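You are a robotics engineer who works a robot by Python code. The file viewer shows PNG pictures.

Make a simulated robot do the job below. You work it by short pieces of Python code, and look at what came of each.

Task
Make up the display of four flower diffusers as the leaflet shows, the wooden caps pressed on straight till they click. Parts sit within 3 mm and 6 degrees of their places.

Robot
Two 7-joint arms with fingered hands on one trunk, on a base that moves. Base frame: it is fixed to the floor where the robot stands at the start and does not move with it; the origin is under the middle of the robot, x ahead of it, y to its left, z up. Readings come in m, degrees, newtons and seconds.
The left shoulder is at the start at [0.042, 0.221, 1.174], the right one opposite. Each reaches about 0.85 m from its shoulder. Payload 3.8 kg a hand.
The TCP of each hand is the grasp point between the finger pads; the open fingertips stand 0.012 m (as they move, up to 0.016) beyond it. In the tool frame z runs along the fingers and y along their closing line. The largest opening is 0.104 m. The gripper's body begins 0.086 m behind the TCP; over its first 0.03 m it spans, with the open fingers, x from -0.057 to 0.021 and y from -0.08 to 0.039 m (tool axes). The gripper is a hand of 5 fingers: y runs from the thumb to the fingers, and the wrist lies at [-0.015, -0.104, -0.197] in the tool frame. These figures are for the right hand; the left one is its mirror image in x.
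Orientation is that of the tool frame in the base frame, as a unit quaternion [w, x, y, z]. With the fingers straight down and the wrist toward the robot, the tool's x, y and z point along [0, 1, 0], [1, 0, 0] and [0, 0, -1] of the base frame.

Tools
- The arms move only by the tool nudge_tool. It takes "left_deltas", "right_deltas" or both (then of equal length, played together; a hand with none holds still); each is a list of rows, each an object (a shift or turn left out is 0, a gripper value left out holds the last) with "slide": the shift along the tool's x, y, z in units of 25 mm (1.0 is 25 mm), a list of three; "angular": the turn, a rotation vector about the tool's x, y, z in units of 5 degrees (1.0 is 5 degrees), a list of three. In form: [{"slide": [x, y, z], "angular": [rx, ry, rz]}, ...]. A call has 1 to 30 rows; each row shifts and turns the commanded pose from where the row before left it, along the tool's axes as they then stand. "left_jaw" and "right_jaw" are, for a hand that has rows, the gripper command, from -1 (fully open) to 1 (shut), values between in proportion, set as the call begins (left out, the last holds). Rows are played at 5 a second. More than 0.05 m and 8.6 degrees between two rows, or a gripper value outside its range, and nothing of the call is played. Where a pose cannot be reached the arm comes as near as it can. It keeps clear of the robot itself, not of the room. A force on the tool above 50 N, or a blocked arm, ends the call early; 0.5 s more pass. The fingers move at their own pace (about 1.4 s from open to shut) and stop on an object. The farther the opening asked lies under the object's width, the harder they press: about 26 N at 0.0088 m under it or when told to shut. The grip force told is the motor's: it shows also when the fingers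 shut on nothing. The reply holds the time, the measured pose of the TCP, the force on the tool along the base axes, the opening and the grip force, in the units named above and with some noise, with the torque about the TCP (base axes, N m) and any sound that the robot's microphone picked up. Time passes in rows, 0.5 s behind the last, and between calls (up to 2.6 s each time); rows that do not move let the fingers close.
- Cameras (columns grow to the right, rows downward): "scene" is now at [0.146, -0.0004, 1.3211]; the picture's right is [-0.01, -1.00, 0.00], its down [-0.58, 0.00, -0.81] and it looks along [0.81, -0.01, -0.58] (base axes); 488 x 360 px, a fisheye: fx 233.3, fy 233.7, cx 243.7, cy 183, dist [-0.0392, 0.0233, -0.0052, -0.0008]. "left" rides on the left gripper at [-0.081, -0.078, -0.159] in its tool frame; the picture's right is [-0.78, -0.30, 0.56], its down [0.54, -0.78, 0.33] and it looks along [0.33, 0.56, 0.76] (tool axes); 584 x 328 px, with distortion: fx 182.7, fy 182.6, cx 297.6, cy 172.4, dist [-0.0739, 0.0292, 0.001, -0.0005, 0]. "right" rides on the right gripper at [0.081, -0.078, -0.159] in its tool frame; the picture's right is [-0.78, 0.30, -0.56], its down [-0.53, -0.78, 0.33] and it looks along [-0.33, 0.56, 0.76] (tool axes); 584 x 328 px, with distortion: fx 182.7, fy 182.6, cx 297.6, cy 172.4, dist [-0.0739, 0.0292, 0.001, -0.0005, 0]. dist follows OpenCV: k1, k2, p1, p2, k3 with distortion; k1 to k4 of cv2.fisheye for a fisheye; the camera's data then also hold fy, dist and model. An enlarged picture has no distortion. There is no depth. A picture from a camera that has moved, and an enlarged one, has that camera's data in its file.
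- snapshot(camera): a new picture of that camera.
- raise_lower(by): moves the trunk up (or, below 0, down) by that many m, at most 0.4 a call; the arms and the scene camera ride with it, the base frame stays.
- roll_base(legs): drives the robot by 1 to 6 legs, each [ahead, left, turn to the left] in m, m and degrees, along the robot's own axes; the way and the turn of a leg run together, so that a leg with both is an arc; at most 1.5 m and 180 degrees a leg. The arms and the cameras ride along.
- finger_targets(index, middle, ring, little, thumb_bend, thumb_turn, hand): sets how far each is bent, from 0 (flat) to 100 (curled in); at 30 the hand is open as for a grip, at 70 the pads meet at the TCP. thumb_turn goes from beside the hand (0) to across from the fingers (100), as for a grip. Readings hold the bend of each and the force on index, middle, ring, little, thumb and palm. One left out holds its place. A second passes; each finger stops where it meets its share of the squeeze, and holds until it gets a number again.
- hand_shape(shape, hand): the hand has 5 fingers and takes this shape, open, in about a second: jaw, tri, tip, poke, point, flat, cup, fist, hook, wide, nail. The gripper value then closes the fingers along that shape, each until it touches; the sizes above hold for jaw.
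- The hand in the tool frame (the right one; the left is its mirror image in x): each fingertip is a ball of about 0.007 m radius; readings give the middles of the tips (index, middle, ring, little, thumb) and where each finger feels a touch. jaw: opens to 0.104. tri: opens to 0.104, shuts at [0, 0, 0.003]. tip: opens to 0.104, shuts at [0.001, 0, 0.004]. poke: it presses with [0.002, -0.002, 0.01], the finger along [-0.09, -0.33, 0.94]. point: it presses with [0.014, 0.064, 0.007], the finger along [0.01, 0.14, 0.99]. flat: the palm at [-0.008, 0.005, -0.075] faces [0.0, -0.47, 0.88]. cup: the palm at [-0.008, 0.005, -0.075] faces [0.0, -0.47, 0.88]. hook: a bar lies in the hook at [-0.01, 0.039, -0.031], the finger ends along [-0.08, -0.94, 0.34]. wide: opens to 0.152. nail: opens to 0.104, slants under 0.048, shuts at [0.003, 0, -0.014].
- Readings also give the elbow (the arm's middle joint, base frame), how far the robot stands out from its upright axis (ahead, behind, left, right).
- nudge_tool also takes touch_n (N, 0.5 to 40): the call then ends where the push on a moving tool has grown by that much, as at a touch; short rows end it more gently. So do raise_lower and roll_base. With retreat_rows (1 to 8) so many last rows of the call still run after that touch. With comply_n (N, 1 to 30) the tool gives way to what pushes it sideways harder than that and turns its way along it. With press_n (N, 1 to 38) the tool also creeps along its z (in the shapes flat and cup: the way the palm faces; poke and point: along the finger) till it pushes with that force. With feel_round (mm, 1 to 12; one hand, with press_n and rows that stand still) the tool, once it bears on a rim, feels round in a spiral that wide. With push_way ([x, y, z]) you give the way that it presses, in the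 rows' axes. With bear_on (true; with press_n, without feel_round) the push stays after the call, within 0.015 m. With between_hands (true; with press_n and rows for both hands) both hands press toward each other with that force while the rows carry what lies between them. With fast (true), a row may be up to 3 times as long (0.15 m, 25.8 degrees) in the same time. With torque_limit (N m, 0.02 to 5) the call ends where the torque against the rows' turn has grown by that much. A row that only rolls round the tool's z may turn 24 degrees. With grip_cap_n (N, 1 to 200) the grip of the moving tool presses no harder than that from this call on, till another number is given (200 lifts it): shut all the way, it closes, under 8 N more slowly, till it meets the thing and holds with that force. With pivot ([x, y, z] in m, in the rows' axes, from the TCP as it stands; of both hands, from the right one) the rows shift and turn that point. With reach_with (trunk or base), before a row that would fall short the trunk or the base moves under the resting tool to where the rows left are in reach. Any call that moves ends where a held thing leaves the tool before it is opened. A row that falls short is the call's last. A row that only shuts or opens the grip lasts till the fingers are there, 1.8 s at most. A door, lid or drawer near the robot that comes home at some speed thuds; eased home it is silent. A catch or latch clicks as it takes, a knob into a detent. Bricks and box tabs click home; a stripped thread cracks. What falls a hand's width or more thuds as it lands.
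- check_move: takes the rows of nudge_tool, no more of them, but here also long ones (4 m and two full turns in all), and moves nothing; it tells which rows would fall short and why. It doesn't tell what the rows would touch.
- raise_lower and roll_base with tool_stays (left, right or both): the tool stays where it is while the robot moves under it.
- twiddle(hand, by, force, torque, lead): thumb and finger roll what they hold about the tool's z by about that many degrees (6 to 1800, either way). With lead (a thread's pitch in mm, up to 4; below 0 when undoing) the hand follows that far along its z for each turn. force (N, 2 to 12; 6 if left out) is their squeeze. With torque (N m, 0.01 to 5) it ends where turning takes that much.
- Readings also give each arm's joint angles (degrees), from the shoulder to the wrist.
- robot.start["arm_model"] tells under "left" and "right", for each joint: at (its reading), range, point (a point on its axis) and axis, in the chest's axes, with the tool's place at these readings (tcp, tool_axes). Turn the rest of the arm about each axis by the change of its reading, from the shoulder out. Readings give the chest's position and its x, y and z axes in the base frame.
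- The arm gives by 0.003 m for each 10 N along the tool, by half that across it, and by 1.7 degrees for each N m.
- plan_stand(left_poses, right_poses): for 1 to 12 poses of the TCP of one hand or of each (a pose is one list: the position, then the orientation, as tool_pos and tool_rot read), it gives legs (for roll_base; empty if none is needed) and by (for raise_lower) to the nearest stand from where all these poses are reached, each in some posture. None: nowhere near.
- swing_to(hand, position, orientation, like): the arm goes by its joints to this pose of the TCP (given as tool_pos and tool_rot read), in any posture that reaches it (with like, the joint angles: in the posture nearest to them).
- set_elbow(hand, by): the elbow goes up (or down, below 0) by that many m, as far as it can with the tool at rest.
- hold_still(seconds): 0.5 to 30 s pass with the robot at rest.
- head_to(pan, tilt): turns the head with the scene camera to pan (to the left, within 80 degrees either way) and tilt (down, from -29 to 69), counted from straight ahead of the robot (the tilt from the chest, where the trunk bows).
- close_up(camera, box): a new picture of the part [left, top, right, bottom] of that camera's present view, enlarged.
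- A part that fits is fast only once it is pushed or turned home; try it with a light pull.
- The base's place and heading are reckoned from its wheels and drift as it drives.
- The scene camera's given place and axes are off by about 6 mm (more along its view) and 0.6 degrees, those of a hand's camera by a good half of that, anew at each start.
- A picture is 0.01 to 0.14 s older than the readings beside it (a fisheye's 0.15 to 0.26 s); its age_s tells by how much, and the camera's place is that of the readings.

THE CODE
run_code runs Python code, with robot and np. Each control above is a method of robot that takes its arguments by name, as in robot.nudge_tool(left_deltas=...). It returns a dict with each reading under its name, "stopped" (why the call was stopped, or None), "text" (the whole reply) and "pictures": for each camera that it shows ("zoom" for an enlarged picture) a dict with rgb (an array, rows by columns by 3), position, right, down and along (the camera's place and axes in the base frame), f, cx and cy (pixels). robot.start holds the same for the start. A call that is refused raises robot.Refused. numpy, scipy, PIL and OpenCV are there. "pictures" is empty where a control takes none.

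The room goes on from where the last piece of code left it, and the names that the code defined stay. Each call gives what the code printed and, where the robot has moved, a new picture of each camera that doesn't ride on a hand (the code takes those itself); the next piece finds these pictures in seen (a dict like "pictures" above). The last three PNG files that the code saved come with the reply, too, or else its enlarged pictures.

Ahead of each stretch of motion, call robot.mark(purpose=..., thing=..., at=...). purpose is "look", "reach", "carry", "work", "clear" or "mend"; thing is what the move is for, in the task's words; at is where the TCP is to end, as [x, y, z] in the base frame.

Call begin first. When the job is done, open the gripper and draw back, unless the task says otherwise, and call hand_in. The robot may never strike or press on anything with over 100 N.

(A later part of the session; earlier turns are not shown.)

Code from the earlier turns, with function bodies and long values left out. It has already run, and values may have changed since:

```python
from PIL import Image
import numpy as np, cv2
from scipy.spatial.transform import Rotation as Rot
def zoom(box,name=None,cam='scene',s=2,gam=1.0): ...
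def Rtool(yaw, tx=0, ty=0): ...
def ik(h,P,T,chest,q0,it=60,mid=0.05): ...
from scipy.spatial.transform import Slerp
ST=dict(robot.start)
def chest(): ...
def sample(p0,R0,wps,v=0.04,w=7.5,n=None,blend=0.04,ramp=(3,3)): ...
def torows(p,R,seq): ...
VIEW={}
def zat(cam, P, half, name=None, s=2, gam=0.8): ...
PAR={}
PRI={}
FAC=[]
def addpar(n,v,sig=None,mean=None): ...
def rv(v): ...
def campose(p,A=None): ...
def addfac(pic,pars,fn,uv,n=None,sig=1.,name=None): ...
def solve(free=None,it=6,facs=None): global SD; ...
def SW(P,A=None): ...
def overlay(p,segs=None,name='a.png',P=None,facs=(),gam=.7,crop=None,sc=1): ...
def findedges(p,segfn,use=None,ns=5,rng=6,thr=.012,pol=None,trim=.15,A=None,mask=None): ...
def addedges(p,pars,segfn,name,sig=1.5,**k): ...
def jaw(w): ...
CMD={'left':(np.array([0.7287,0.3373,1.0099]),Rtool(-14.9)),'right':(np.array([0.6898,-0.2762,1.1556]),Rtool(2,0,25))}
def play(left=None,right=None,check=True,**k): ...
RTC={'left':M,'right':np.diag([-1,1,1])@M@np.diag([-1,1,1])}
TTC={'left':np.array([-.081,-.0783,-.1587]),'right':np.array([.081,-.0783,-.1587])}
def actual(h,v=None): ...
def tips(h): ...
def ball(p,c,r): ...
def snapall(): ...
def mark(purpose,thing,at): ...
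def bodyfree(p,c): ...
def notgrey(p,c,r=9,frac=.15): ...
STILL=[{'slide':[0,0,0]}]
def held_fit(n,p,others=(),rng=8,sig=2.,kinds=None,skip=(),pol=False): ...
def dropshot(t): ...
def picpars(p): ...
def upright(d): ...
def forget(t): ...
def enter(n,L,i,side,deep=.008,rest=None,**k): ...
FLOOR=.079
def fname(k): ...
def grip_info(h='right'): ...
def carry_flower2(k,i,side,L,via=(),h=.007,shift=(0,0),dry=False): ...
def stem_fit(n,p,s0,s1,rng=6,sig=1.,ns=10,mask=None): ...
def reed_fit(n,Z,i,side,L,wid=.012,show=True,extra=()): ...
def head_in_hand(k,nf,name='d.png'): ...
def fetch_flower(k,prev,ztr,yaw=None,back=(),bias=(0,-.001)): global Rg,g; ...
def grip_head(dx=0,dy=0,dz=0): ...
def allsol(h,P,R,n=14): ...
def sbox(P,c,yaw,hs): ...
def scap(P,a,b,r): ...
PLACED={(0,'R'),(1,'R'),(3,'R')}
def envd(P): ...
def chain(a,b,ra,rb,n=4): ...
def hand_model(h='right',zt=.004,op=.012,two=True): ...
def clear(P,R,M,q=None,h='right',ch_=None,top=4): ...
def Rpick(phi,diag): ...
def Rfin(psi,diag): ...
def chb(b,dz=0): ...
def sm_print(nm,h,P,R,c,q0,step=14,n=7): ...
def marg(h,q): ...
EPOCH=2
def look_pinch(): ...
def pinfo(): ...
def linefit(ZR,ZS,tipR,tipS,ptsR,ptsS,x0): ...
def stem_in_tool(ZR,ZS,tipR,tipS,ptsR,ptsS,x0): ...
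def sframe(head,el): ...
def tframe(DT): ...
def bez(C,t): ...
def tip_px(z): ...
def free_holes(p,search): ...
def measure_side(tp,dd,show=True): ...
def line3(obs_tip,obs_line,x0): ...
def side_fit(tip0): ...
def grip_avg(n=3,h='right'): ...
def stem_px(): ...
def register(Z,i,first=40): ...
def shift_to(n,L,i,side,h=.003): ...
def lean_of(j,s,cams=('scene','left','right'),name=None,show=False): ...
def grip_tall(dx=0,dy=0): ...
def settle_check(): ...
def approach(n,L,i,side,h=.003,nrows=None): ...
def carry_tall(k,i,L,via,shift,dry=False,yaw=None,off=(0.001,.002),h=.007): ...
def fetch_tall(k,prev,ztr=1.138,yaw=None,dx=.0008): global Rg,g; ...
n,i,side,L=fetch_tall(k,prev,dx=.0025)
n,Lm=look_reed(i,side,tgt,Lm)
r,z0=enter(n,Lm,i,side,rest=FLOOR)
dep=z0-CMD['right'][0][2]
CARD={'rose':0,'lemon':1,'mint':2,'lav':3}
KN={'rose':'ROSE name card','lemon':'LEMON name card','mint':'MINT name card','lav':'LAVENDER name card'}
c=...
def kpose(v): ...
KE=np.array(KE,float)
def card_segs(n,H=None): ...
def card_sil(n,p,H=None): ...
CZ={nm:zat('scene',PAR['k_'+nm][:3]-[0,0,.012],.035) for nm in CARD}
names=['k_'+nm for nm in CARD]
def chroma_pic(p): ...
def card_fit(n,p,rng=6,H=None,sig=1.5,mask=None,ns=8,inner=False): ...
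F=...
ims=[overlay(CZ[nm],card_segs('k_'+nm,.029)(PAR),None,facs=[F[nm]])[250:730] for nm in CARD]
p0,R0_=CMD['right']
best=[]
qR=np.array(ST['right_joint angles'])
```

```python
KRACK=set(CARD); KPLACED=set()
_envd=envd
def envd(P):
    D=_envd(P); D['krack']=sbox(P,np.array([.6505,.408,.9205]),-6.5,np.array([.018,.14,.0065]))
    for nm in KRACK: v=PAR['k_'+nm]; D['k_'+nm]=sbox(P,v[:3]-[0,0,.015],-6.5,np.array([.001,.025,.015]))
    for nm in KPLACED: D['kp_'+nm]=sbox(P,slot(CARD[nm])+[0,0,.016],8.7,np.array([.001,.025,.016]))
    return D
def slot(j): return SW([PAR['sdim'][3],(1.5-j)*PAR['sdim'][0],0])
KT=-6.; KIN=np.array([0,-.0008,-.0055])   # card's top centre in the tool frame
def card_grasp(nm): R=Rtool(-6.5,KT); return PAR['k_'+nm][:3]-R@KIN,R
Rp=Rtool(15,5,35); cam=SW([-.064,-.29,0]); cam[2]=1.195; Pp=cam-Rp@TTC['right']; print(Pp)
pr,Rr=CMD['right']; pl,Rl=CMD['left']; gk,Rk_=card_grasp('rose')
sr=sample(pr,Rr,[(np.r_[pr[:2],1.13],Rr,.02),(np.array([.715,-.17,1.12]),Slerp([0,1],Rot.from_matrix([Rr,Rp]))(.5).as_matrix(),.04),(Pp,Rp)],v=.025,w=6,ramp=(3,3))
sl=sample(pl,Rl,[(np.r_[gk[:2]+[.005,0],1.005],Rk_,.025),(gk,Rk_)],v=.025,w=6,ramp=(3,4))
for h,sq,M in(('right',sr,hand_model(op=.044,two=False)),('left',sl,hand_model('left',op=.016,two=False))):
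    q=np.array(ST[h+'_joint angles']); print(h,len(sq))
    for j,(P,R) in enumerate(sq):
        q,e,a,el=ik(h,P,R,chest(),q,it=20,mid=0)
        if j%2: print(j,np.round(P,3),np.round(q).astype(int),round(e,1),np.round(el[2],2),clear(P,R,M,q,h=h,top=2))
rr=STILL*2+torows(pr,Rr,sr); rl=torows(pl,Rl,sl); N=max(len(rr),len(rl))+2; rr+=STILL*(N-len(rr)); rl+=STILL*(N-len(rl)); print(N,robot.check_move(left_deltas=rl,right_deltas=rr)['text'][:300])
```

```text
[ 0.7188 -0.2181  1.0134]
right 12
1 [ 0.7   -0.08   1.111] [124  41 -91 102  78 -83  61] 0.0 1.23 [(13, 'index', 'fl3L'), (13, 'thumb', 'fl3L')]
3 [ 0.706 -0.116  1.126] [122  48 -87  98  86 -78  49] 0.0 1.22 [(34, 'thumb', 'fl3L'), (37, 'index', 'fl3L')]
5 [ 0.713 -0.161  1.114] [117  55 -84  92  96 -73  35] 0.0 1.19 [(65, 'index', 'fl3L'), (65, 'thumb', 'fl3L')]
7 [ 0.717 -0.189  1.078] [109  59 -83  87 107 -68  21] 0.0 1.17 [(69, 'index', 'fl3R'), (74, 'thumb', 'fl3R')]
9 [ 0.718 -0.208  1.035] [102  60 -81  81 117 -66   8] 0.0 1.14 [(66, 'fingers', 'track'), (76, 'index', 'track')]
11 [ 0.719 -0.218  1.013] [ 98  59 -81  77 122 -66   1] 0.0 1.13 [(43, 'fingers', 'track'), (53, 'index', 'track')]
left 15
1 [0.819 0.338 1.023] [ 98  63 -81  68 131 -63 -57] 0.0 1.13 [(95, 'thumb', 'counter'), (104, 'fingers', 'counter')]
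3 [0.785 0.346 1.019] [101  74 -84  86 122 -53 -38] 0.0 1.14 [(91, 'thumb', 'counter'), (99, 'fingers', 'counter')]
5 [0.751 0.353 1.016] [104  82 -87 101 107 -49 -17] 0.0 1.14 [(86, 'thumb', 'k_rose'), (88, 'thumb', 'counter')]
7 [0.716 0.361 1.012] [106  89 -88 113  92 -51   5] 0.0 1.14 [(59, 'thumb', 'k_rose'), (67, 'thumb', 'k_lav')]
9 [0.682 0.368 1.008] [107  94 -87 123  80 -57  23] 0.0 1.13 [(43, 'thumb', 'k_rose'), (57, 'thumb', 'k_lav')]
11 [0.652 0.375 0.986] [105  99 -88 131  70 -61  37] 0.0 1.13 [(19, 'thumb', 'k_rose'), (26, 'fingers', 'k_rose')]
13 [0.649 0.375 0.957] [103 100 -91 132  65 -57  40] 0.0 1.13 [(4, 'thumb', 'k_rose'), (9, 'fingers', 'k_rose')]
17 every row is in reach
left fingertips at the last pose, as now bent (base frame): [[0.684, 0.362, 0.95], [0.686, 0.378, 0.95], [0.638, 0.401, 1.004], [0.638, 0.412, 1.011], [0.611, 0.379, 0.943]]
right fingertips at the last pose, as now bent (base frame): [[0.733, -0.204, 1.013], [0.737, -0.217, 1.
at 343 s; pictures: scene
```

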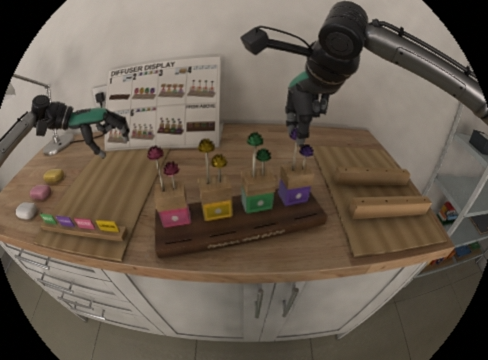

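```python
mark('clear',fname('t_pur'),Pp); mark('reach',KN['rose'],gk)
play(left=rl,right=rr,left_jaw=jaw(.016),right_jaw=jaw(.042),check=False)
def look_grasp(nm):
    snapall(); n_='k_'+nm; T=tips('left'); zl=zat('left',PAR[n_][:3]-[0,0,.012],.04); zs=zat('scene',PAR[n_][:3]-[0,0,.005],.04)
    sh=picpars(zl)[1]
    for rng in(25,8,5): f=card_fit(n_,zl,rng,H=.024); q=solve(free=[sh])
    pos,Rc=campose(zl); Ra=Rc@rv(PAR['cal_left'][:3]).T@RTC['left'].T; pa0,Ra0=actual('left'); b=PAR[sh]; e=PAR['ep%d'%EPOCH]
    Z_=rv(np.array([0,0,e[2]])); Ra=Z_@rv(b[:3])@Ra0; pa=Z_@(VIEW['left']['position']+b[3:]-rv(b[:3])@Ra0@TTC['left'])+[e[0],e[1],0]
    c,R=kpose(PAR[n_]); o=Ra.T@(c-pa); T=np.array(ST['left_fingertips'])@Ra.T+pa
    print(q,0 if f is None else len(f['uv']),'shot',np.round(b*1000,1),'card top in tool mm',o*1000,'normal in tool',Ra.T@R[:,0],ST['left_fingertips'])
    for z,nm_,ff in((zl,'a.png',f),(zs,'b.png',None)): overlay(z,list(card_segs(n_,.029)(PAR))+sum([ball(z,T[j],.007) for j in(0,1,4)],[]),nm_,facs=[ff])
    dropshot(ST['time']); return o
o=look_grasp('rose')
zr=zat('right',slot(1),.12,'c.png')
```

```text
t 346.0 stopped: None | left [0.6487 0.3742 0.951 ] [-0.05 -6.25 -6.49] F [-0.4, 0.5, -1.1] T [0.04, -0.02, 0.04] w 0.0162 g 0.0 ff [0.1, 0.0, 0.1, 0.1, 0.0, 0.0] q [ 99 100 -88 133  65 -56  40] elbow [0.25 0.59 1.13] chest z 1.1335
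   left_mean force : [0.43, 0.18, 0.07]
   right_mean force : [-0.08, 0.43, 0.58]
   cmd [0.6484 0.3748 0.9508] [ 0.  -6.  -6.5]
t 346.0 stopped: None | right [ 0.72   -0.2173  1.0125] [34.82  4.16 17.85] F [0.6, 0.3, 0.6] T [0.03, -0.01, -0.04] w 0.0402 g 0.1 ff [0.0, 0.0, 0.1, 0.1, 0.1, 0.0] q [ 97  59 -79  77 121 -67   2] elbow [ 0.34 -0.4   1.13] chest z 1.1335
   left_mean force : [0.43, 0.18, 0.07]
   right_mean force : [-0.08, 0.43, 0.58]
   cmd [ 0.7188 -0.2181  1.0134] [35.1   4.09 17.87]
(0.11, 0.0) 17 shot [-0.1 -0.2 -0.2  0.5 -0.9  0.5] card top in tool mm [-0.4454 -0.815  -6.8645] normal in tool [0.0014 0.9944 0.106 ] [[-0.0094, 0.0147, 0.0038], [0.0076, 0.0157, 0.0034], [0.0242, -0.0068, -0.055], [0.0358, -0.008, -0.0609], [-0.0004, -0.0157, 0.0025]]
at 346 s; pictures: scene, a.png, b.png, c.png
```

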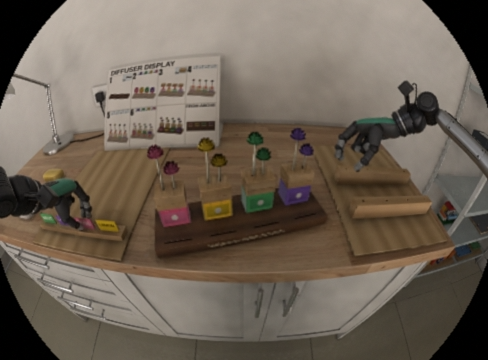

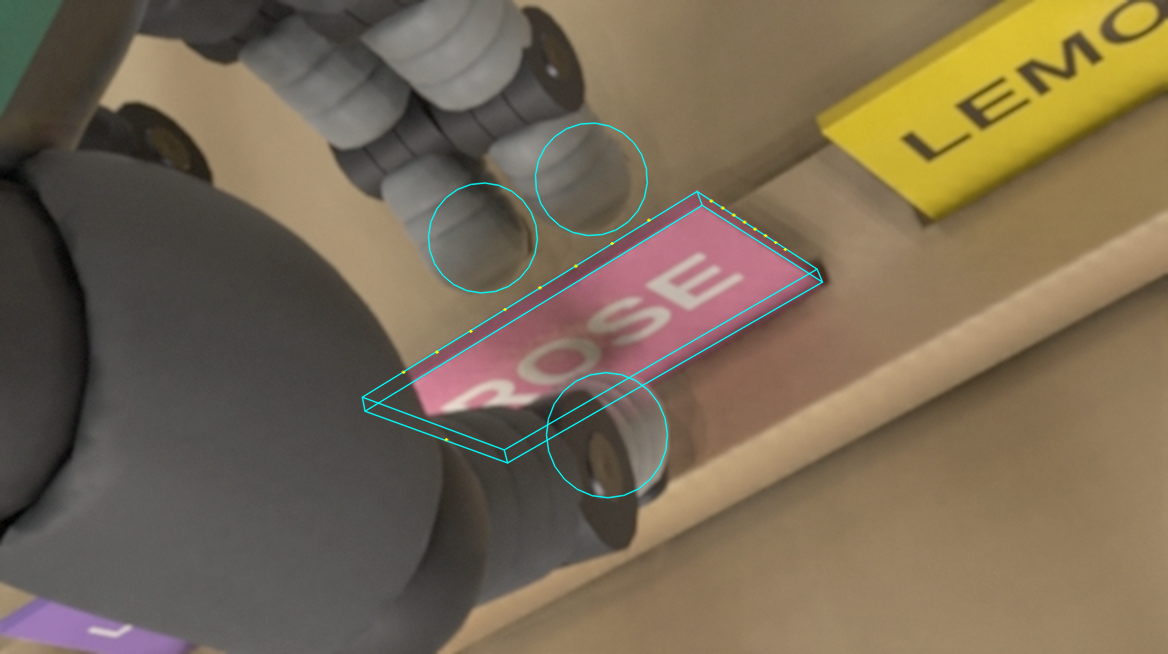

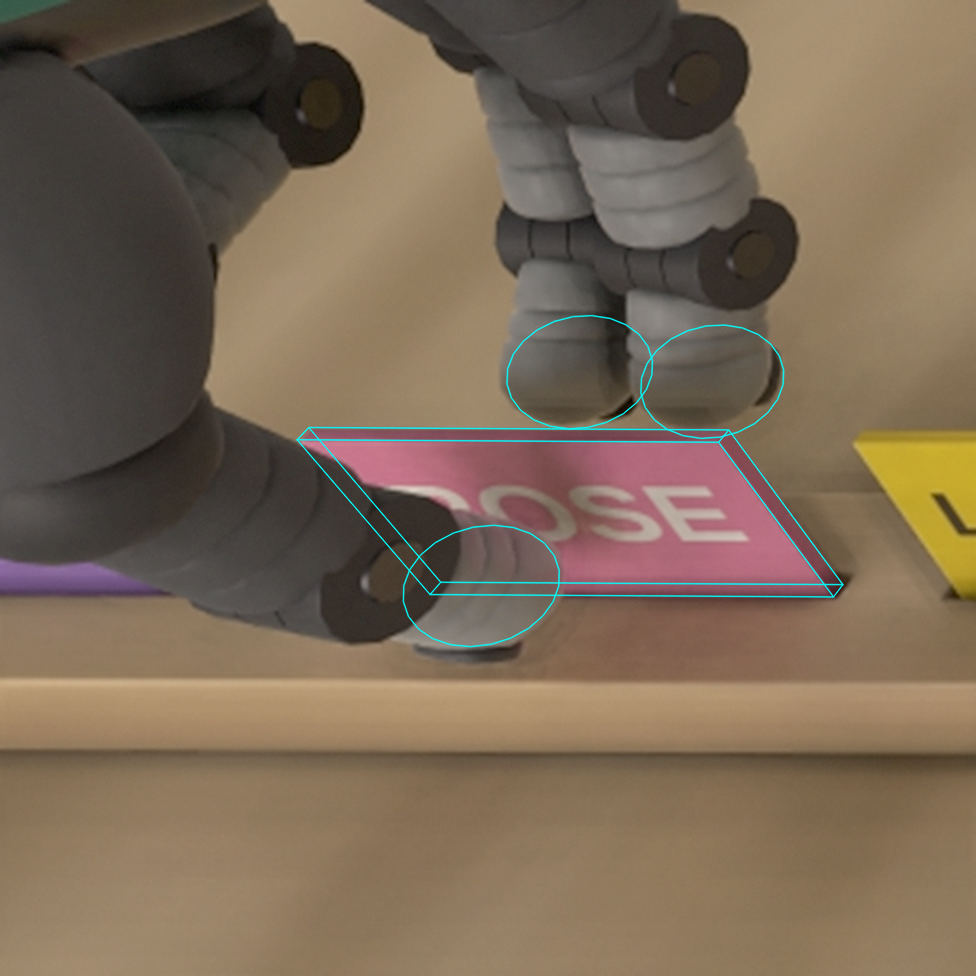

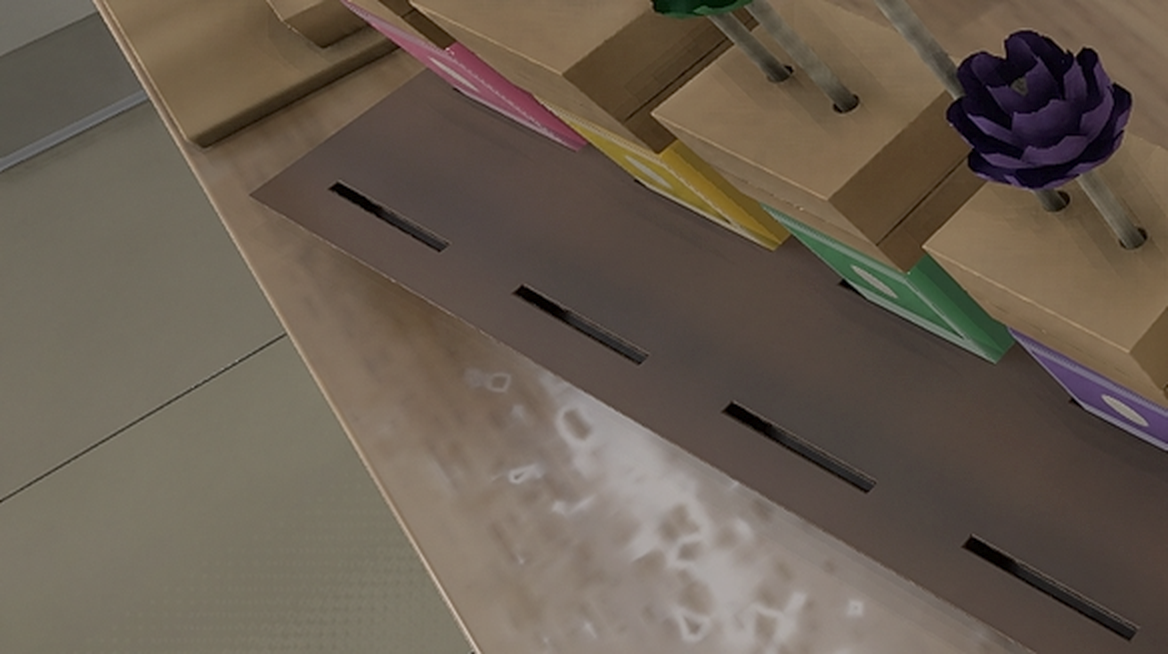

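```python
def linfo(): print('  w',ST['left_width'],'g',ST['left_gripper_force'],'ff',ST['left_finger forces'],'tips',(np.array(ST['left_fingertips'])[[0,1,4]]*1000).round(1).tolist(),'touch',ST.get('left_touch'),'F',ST.get('left_mean force'))
play(left=[{'slide':[0,-.0014/.025,0]}]+STILL*4,left_jaw=1.,grip_cap_n=10,check=False); linfo()
o=look_grasp('rose')
```

```text
t 347.5 stopped: None | left [0.6463 0.3745 0.951 ] [-0.05 -6.25 -6.49] F [0.7, 0.3, -0.1] T [0.02, 0.05, 0.01] w 0.0 g 10.4 ff [4.9, 4.5, 0.0, 0.0, 9.7, 0.1] q [ 99 100 -88 133  65 -56  40] elbow [0.25 0.58 1.13] chest z 1.1335
   left_mean force : [-0.32, 0.15, -0.05]
   left_touch : [[-0.0087, 0.002, 0.0029], [0.0077, 0.0018, 0.0027], None, None, [0.0, -0.0015, 0.0039]]
   right_mean force : [-0.26, 0.0, -0.04]
   cmd [0.647  0.3749 0.9507] [ 0.  -6.  -6.5]
  w 0.0 g 10.4 ff [4.9, 4.5, 0.0, 0.0, 9.7, 0.1] tips [[-9.9, 5.8, 3.9], [8.7, 7.0, 3.5], [0.3, -5.2, 3.3]] touch [[-0.0087, 0.002, 0.0029], [0.0077, 0.0018, 0.0027], None, None, [0.0, -0.0015, 0.0039]] F [-0.32, 0.15, -0.05]
(0.46, 0.071) 14 shot [-0.3  0.5 -0.  -1.3 -0.4 -1.1] card top in tool mm [-1.1006  1.7867 -8.0488] normal in tool [0.0017 0.9942 0.1076] [[-0.0099, 0.0058, 0.0039], [0.0087, 0.007, 0.0035], [0.0255, -0.0067, -0.0603], [0.0366, -0.007, -0.0656], [0.0003, -0.0052, 0.0033]]
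at 347 s; pictures: scene, a.png, b.png
```

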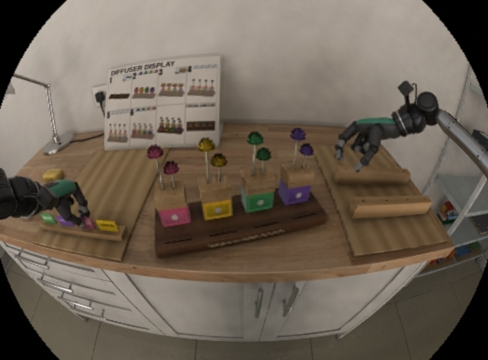

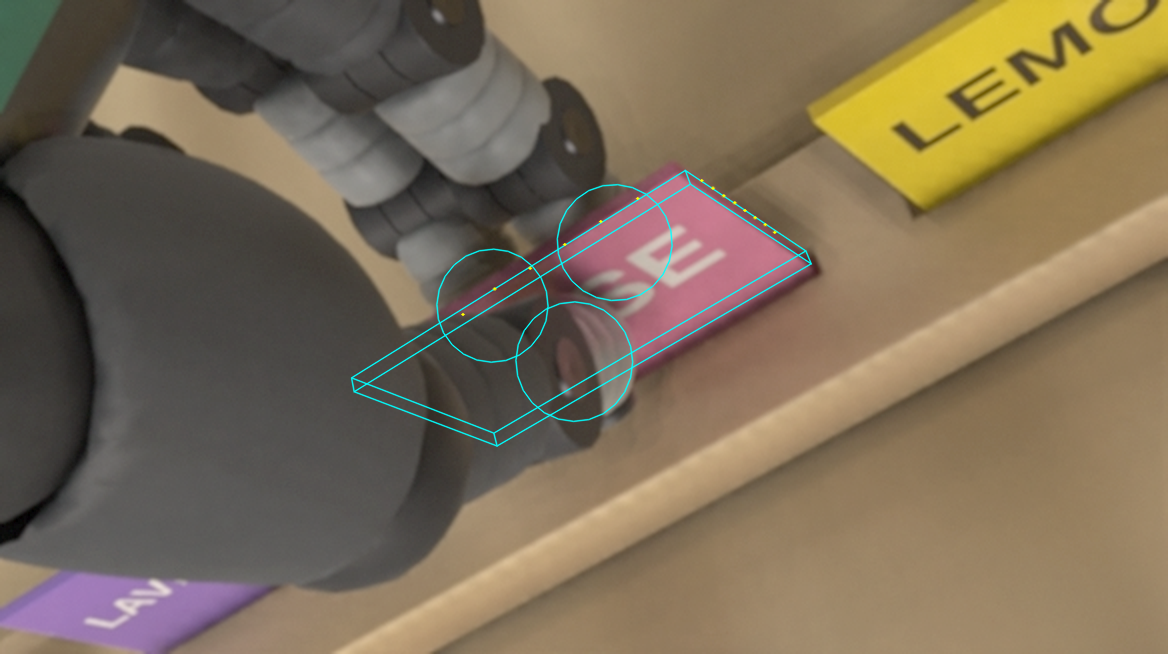

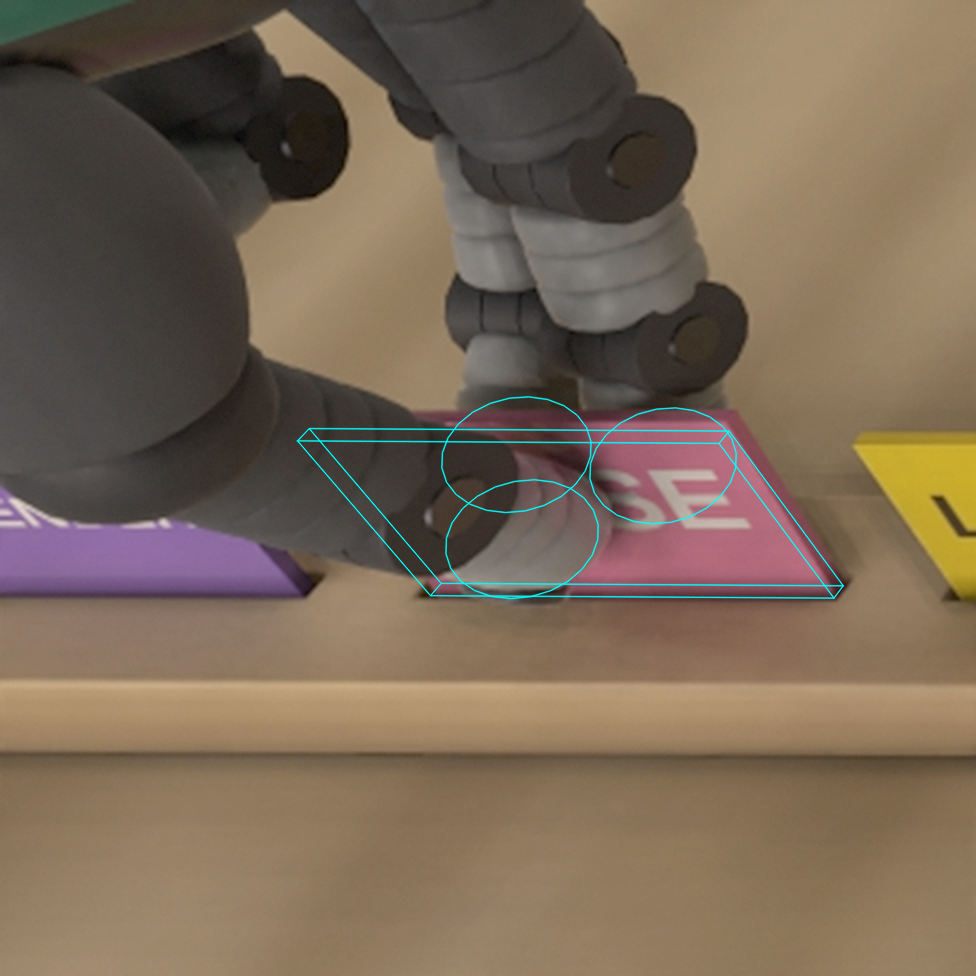

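```python
import inspect
snapall()
Image.fromarray(VIEW['left']['rgb']).resize((1168,656),Image.BICUBIC).save('a.png')
Image.fromarray(VIEW['scene']['rgb']).resize((976,720),Image.BICUBIC).save('b.png')
Image.fromarray(VIEW['right']['rgb']).resize((1168,656),Image.BICUBIC).save('c.png')
print([slot(j) for j in range(4)],PAR['sdim'],PAR['kdim'],KRACK,KPLACED)
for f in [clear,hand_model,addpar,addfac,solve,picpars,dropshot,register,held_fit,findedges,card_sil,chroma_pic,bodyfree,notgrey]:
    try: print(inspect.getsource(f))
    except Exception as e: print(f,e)
```

```text
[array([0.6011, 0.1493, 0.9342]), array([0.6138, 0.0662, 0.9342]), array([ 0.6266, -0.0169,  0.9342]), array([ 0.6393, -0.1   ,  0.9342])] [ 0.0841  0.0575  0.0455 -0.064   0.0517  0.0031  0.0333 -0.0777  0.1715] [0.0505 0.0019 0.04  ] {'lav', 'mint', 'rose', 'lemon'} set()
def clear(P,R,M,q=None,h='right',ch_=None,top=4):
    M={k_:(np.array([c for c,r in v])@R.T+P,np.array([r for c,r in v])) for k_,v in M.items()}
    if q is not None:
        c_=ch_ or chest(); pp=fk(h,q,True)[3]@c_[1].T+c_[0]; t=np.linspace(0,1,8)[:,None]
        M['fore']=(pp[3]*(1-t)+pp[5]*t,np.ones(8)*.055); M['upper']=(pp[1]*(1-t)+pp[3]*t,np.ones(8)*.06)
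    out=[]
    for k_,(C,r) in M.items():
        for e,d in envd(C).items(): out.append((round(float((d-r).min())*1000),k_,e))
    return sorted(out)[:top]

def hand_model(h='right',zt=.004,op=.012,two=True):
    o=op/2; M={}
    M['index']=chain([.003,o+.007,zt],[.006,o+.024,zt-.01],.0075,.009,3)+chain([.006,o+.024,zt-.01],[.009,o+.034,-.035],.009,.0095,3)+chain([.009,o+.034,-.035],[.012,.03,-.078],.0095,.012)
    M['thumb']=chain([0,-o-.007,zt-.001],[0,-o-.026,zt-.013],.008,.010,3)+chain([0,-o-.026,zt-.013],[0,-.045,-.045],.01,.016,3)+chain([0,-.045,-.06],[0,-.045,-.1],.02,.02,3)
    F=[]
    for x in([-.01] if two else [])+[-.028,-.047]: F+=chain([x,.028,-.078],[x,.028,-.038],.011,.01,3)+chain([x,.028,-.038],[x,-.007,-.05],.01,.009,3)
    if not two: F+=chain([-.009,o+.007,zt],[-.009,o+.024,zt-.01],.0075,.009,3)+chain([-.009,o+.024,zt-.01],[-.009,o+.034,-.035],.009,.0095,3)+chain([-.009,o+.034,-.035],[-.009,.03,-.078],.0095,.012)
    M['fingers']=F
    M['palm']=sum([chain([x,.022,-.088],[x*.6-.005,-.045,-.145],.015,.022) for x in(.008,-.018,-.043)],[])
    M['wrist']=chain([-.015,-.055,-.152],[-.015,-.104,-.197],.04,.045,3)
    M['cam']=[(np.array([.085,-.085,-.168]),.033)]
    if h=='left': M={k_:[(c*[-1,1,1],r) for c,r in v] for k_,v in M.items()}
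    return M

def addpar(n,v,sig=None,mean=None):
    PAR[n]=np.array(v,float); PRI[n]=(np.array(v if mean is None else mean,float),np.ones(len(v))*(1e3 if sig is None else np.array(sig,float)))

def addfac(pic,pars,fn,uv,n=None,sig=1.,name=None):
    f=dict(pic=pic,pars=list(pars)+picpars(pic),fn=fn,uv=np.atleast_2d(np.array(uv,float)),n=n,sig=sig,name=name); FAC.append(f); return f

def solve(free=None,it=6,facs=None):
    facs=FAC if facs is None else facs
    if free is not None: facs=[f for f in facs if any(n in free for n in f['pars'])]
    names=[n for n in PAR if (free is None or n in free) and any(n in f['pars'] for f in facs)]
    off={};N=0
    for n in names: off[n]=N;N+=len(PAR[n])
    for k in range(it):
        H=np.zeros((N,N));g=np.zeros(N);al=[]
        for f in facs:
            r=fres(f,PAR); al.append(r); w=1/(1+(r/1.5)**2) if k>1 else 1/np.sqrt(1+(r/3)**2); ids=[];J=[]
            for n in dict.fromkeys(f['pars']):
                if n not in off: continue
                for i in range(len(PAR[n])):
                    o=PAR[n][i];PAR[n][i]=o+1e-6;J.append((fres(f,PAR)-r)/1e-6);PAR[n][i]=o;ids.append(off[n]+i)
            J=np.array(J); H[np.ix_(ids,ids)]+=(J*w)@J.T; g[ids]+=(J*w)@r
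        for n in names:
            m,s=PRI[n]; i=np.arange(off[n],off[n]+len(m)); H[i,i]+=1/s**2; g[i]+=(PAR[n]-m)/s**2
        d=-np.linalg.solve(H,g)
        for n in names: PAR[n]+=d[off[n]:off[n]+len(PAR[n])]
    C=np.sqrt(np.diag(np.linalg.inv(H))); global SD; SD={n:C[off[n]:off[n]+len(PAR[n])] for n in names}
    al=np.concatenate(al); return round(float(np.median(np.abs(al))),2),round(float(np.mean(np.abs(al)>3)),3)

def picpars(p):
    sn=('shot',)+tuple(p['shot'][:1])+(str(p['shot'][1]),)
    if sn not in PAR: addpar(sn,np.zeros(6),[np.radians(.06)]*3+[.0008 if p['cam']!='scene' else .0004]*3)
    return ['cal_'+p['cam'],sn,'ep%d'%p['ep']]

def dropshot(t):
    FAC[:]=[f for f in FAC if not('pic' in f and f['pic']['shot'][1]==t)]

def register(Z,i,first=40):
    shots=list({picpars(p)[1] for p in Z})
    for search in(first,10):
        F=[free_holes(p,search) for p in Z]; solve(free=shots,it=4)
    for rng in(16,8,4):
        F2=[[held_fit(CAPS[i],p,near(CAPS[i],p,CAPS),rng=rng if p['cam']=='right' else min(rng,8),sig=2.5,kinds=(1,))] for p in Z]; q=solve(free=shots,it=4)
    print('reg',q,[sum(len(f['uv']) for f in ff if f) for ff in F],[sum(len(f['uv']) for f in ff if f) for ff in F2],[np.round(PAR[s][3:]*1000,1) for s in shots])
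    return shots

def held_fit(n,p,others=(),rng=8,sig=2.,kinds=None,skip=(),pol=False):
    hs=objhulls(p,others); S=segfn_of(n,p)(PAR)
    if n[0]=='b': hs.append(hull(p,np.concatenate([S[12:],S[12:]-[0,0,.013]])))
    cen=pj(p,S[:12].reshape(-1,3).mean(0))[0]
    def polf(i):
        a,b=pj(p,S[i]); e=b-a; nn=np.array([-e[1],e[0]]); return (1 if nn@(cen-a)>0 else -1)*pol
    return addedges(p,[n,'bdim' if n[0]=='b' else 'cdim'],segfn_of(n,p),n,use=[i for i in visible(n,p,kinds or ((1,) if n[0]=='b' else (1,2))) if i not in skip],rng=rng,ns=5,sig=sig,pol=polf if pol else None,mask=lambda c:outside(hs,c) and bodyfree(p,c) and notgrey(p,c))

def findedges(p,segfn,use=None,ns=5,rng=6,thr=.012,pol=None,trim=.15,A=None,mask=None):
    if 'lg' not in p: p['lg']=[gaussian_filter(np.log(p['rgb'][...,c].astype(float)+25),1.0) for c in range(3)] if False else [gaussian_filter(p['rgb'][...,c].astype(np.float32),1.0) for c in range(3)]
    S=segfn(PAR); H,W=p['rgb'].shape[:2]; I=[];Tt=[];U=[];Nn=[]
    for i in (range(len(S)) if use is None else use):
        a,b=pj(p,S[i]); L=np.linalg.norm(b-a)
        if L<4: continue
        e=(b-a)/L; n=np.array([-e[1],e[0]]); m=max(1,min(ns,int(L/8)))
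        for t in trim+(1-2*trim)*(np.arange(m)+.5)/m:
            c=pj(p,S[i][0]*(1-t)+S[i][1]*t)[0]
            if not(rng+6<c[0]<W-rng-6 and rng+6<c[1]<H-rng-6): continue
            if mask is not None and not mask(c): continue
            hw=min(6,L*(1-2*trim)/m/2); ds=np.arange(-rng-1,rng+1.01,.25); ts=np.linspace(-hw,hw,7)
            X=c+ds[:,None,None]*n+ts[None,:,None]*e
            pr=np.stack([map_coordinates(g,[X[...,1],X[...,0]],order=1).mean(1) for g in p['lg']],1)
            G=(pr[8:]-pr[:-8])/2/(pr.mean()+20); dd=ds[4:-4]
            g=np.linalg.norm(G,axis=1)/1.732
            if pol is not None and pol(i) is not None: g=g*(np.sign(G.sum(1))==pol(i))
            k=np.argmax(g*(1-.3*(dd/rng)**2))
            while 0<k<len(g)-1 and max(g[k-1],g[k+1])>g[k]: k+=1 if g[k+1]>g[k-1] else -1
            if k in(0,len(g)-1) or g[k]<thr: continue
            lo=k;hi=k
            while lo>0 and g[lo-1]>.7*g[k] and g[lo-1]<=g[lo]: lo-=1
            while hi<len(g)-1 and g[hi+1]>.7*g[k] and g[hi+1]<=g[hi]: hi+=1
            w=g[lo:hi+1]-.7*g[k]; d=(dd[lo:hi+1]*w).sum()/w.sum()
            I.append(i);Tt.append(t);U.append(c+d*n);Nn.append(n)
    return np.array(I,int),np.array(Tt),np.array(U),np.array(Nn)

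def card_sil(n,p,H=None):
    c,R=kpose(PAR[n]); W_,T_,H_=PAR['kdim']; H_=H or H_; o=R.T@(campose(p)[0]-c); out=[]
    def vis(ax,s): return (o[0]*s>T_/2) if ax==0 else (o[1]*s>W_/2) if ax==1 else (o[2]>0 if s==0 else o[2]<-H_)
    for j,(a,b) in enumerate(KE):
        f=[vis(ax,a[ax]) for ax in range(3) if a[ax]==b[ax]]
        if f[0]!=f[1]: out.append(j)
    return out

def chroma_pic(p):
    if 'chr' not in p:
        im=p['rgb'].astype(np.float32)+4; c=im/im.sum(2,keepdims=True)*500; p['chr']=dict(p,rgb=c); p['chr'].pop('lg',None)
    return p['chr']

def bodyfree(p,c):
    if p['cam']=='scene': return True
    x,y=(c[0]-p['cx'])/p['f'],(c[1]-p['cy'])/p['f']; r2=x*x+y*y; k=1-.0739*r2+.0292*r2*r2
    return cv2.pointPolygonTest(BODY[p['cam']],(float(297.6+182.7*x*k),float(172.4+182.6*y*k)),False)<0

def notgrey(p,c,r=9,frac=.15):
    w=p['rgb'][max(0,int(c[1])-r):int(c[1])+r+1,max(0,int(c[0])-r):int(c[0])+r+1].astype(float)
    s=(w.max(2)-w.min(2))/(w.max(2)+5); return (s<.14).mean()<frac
at 347 s; pictures: a.png, b.png, c.png
```

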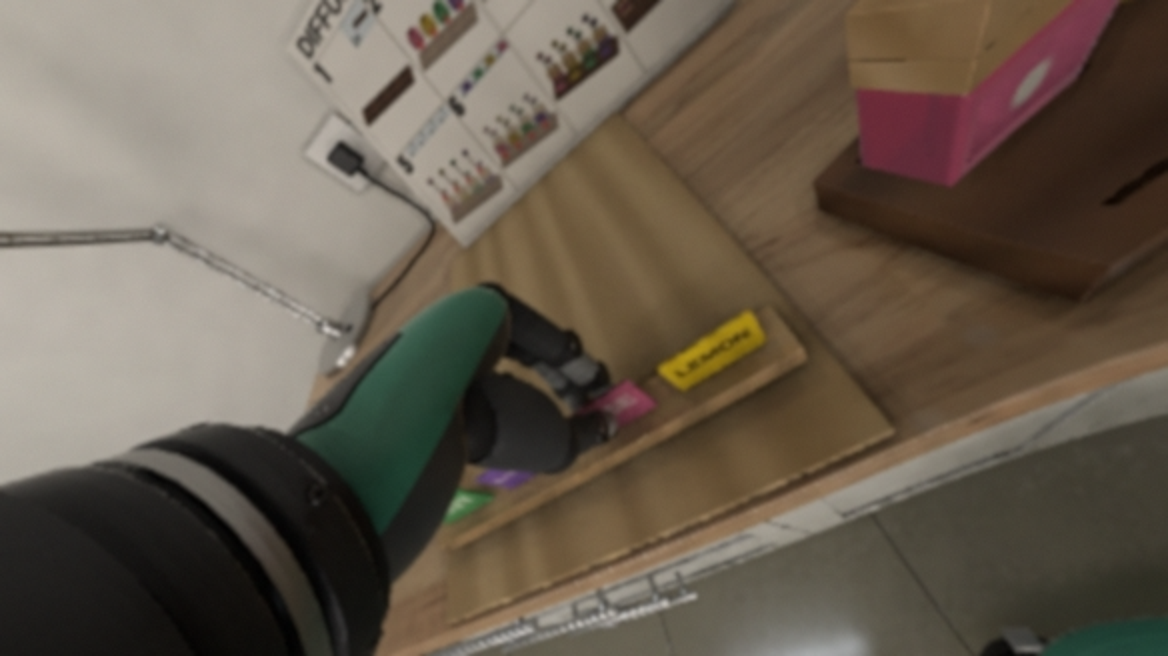

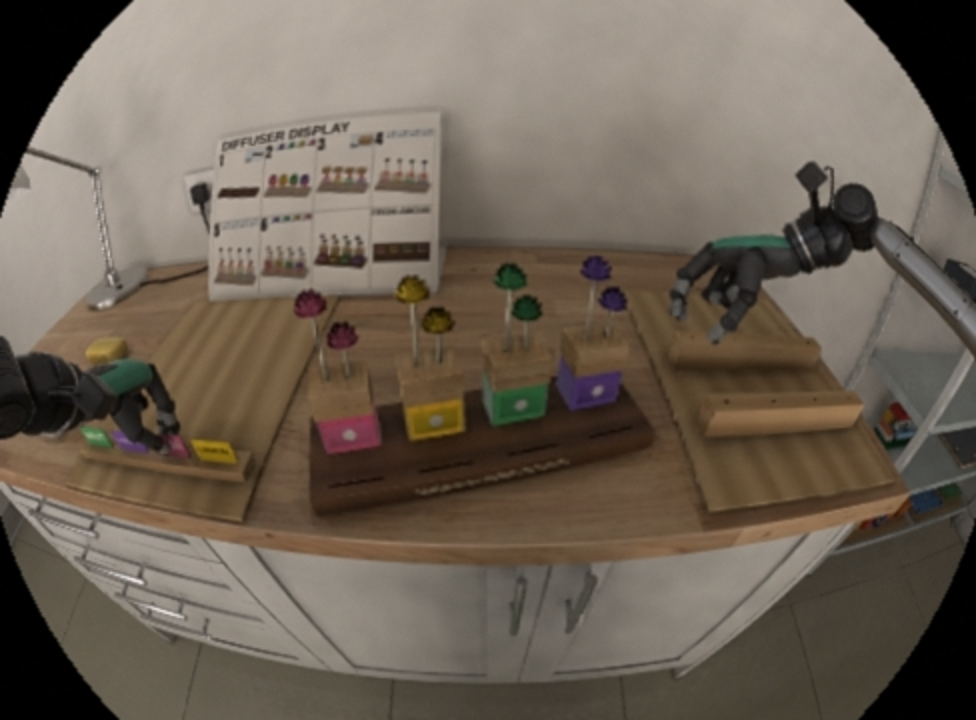

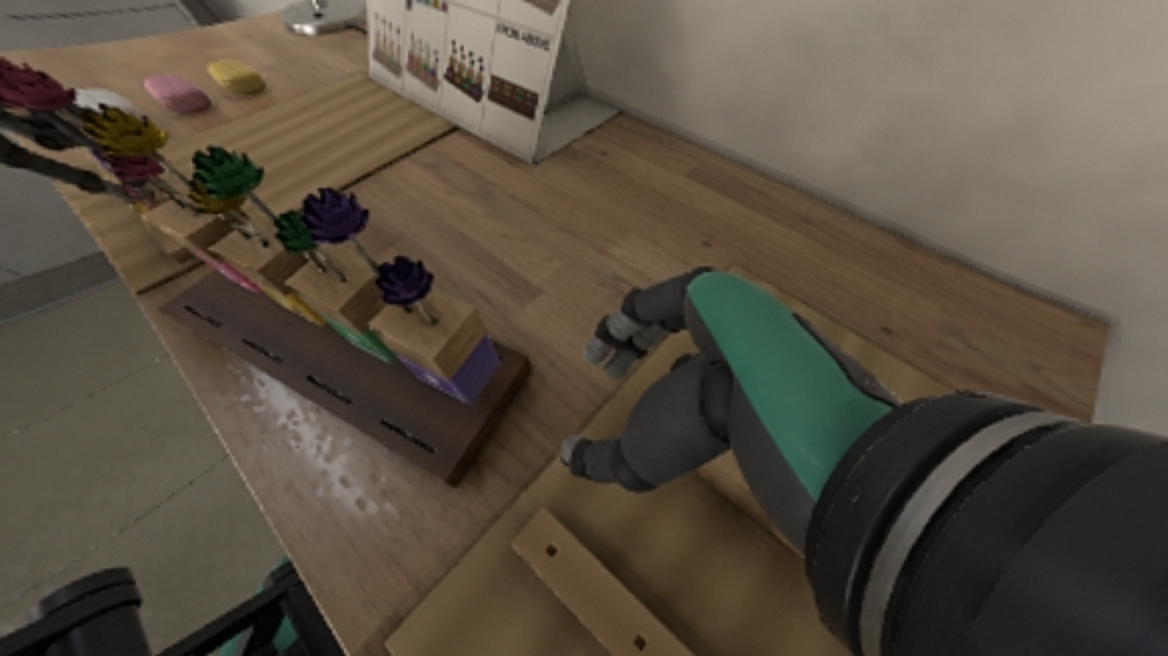

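```python
YS=np.degrees(PAR['stand'][3]); print(PAR['stand'],YS)
p0,R0=CMD['left']; Rs=Rtool(YS,KT); s0=slot(0); fw=np.array([np.cos(np.radians(YS)),np.sin(np.radians(YS)),0]); lw=np.array([-fw[1],fw[0],0])
H0=s0+[0,0,.05]
wps=[(p0+[0,0,.03],R0),(p0+[-.012,-.005,.056],R0),(s0+[0,0,.07]-fw*.015+lw*.06,Rs),(H0,Rs)]
seq=sample(p0,R0,wps,v=.028,w=4,blend=.03,ramp=(4,4)); print(len(seq))
KRACK.discard('rose')
M=hand_model('left',op=.002,two=False); q=np.array(ST['left_joints']) if 'left_joints' in ST else None
print([k for k in ST if 'left' in k])
for P,R in seq: print(P.round(4),clear(P,R,M,h='left',top=3))
```

```text
[0.6835 0.0343 0.9342 0.152 ] 8.709308221550398
14
['left_tool_pos', 'left_tool_rot', 'left_contact_force', 'left_wrist_torque', 'left_width', 'left_gripper_force', 'left_shape', 'left_bend', 'left_finger forces', 'left_fingertips', 'left_joint angles', 'left_elbow', 'trunk travel left (down, up)', "left joints allow a turn about the tool's z of", 'left_mean force', 'left_touch', 'stopped in row 10 (left hand)', 'stopped in row 11 (left hand)', 'stopped in row 12 (left hand)', 'stopped in row 13 (left hand)']
[0.647  0.3749 0.9572] [(18, 'thumb', 'krack'), (20, 'fingers', 'krack'), (20, 'index', 'krack')]
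[0.6469 0.3749 0.9704] [(27, 'fingers', 'k_lav'), (32, 'thumb', 'krack'), (33, 'fingers', 'krack')]
[0.6428 0.3732 0.9895] [(38, 'fingers', 'k_lav'), (39, 'index', 'k_lemon'), (42, 'thumb', 'k_lemon')]
[0.6314 0.3581 1.0049] [(42, 'index', 'k_lemon'), (46, 'thumb', 'k_lemon'), (48, 'fingers', 'k_lemon')]
[0.6222 0.3336 1.0061] [(40, 'index', 'k_lemon'), (41, 'fingers', 'k_lemon'), (45, 'thumb', 'k_lemon')]
[0.6134 0.3088 1.0057] [(42, 'fingers', 'k_lemon'), (42, 'index', 'k_lemon'), (48, 'thumb', 'k_lemon')]
[0.6047 0.2841 1.0054] [(44, 'fingers', 'k_lemon'), (44, 'index', 'k_lemon'), (52, 'thumb', 'k_lemon')]
[0.5959 0.2593 1.005 ] [(51, 'fingers', 'k_lemon'), (54, 'index', 'k_lemon'), (62, 'thumb', 'k_lemon')]
[0.5872 0.2345 1.0046] [(47, 'index', 'bot0'), (48, 'index', 'fl0L'), (54, 'palm', 'fl0L')]
[0.5824 0.2089 1.0024] [(30, 'index', 'bot0'), (37, 'index', 'fl0L'), (42, 'fingers', 'bot0')]
[0.5867 0.1839 0.9963] [(17, 'index', 'bot0'), (23, 'fingers', 'bot0'), (25, 'index', 'fl0L')]
[0.5939 0.1665 0.9903] [(10, 'fingers', 'bot0'), (10, 'index', 'bot0'), (18, 'index', 'fl0R')]
[0.5987 0.155  0.9862] [(6, 'fingers', 'bot0'), (6, 'index', 'bot0'), (13, 'index', 'fl0R')]
[0.6011 0.1493 0.9842] [(4, 'fingers', 'bot0'), (4, 'index', 'bot0'), (11, 'index', 'fl0R')]
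at 347 s; pictures: none, as the robot has not moved
```

```python
Rs=Rtool(YS,-8); H0=s0+[0,0,.052]-fw*.002
wps=[(p0+[0,0,.032],R0),(p0+[-.012,-.005,.058],R0),(s0+[0,0,.072]-fw*.015+lw*.06,Rs),(H0,Rs)]
seq=sample(p0,R0,wps,v=.026,w=4,blend=.03,ramp=(5,4)); print(len(seq),[np.round(P,4) for P,R in seq[:5]])
mark('carry',KN['rose'],s0+[0,0,.022])
r=play(left=torows(p0,R0,seq)+[{'slide':[0,0,0]}]*3); linfo()
snapall(); c=CMD['left'][0]-[0,0,.025]
zl=zat('left',c,.05,'a.png'); zs=zat('scene',c,.05,'b.png'); zr=zat('right',c,.05,'c.png')
```

```text
15 [array([0.647 , 0.3749, 0.9557]), array([0.647 , 0.3749, 0.9658]), array([0.6457, 0.3744, 0.9809]), array([0.639 , 0.371 , 0.9995]), array([0.6283, 0.3506, 1.008 ])]
left hand would fall short: row 8, 9, 10, 11 (row 8: joint 4 at its end (1 is at the shoulder); short by 0.023 m and 2.0 degrees; another posture of the arm reaches the last pose; with reach_with the robot looks for a place from which the rows are in reach)
left fingertips at the last pose, as now bent (base frame): [[0.607, 0.141, 0.983], [0.605, 0.158, 0.983], [0.58, 0.171, 1.044], [0.578, 0.182, 1.05], [0.594, 0.148, 0.982]]
Traceback (most recent call last):
  File "code175", line 5, in <module>
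    r=play(left=torows(p0,R0,seq)+[{'slide':[0,0,0]}]*3); linfo()
  File "code28", line 15, in play
    if 'every row is in reach' not in c['text']: print(c['text'][:600]); raise RuntimeError('out of reach')
                                                                         ^^^^^^^^^^^^^^^^^^^^^^^^^^^^^^^^^^
RuntimeError: out of reach
at 347 s; pictures: scene
```

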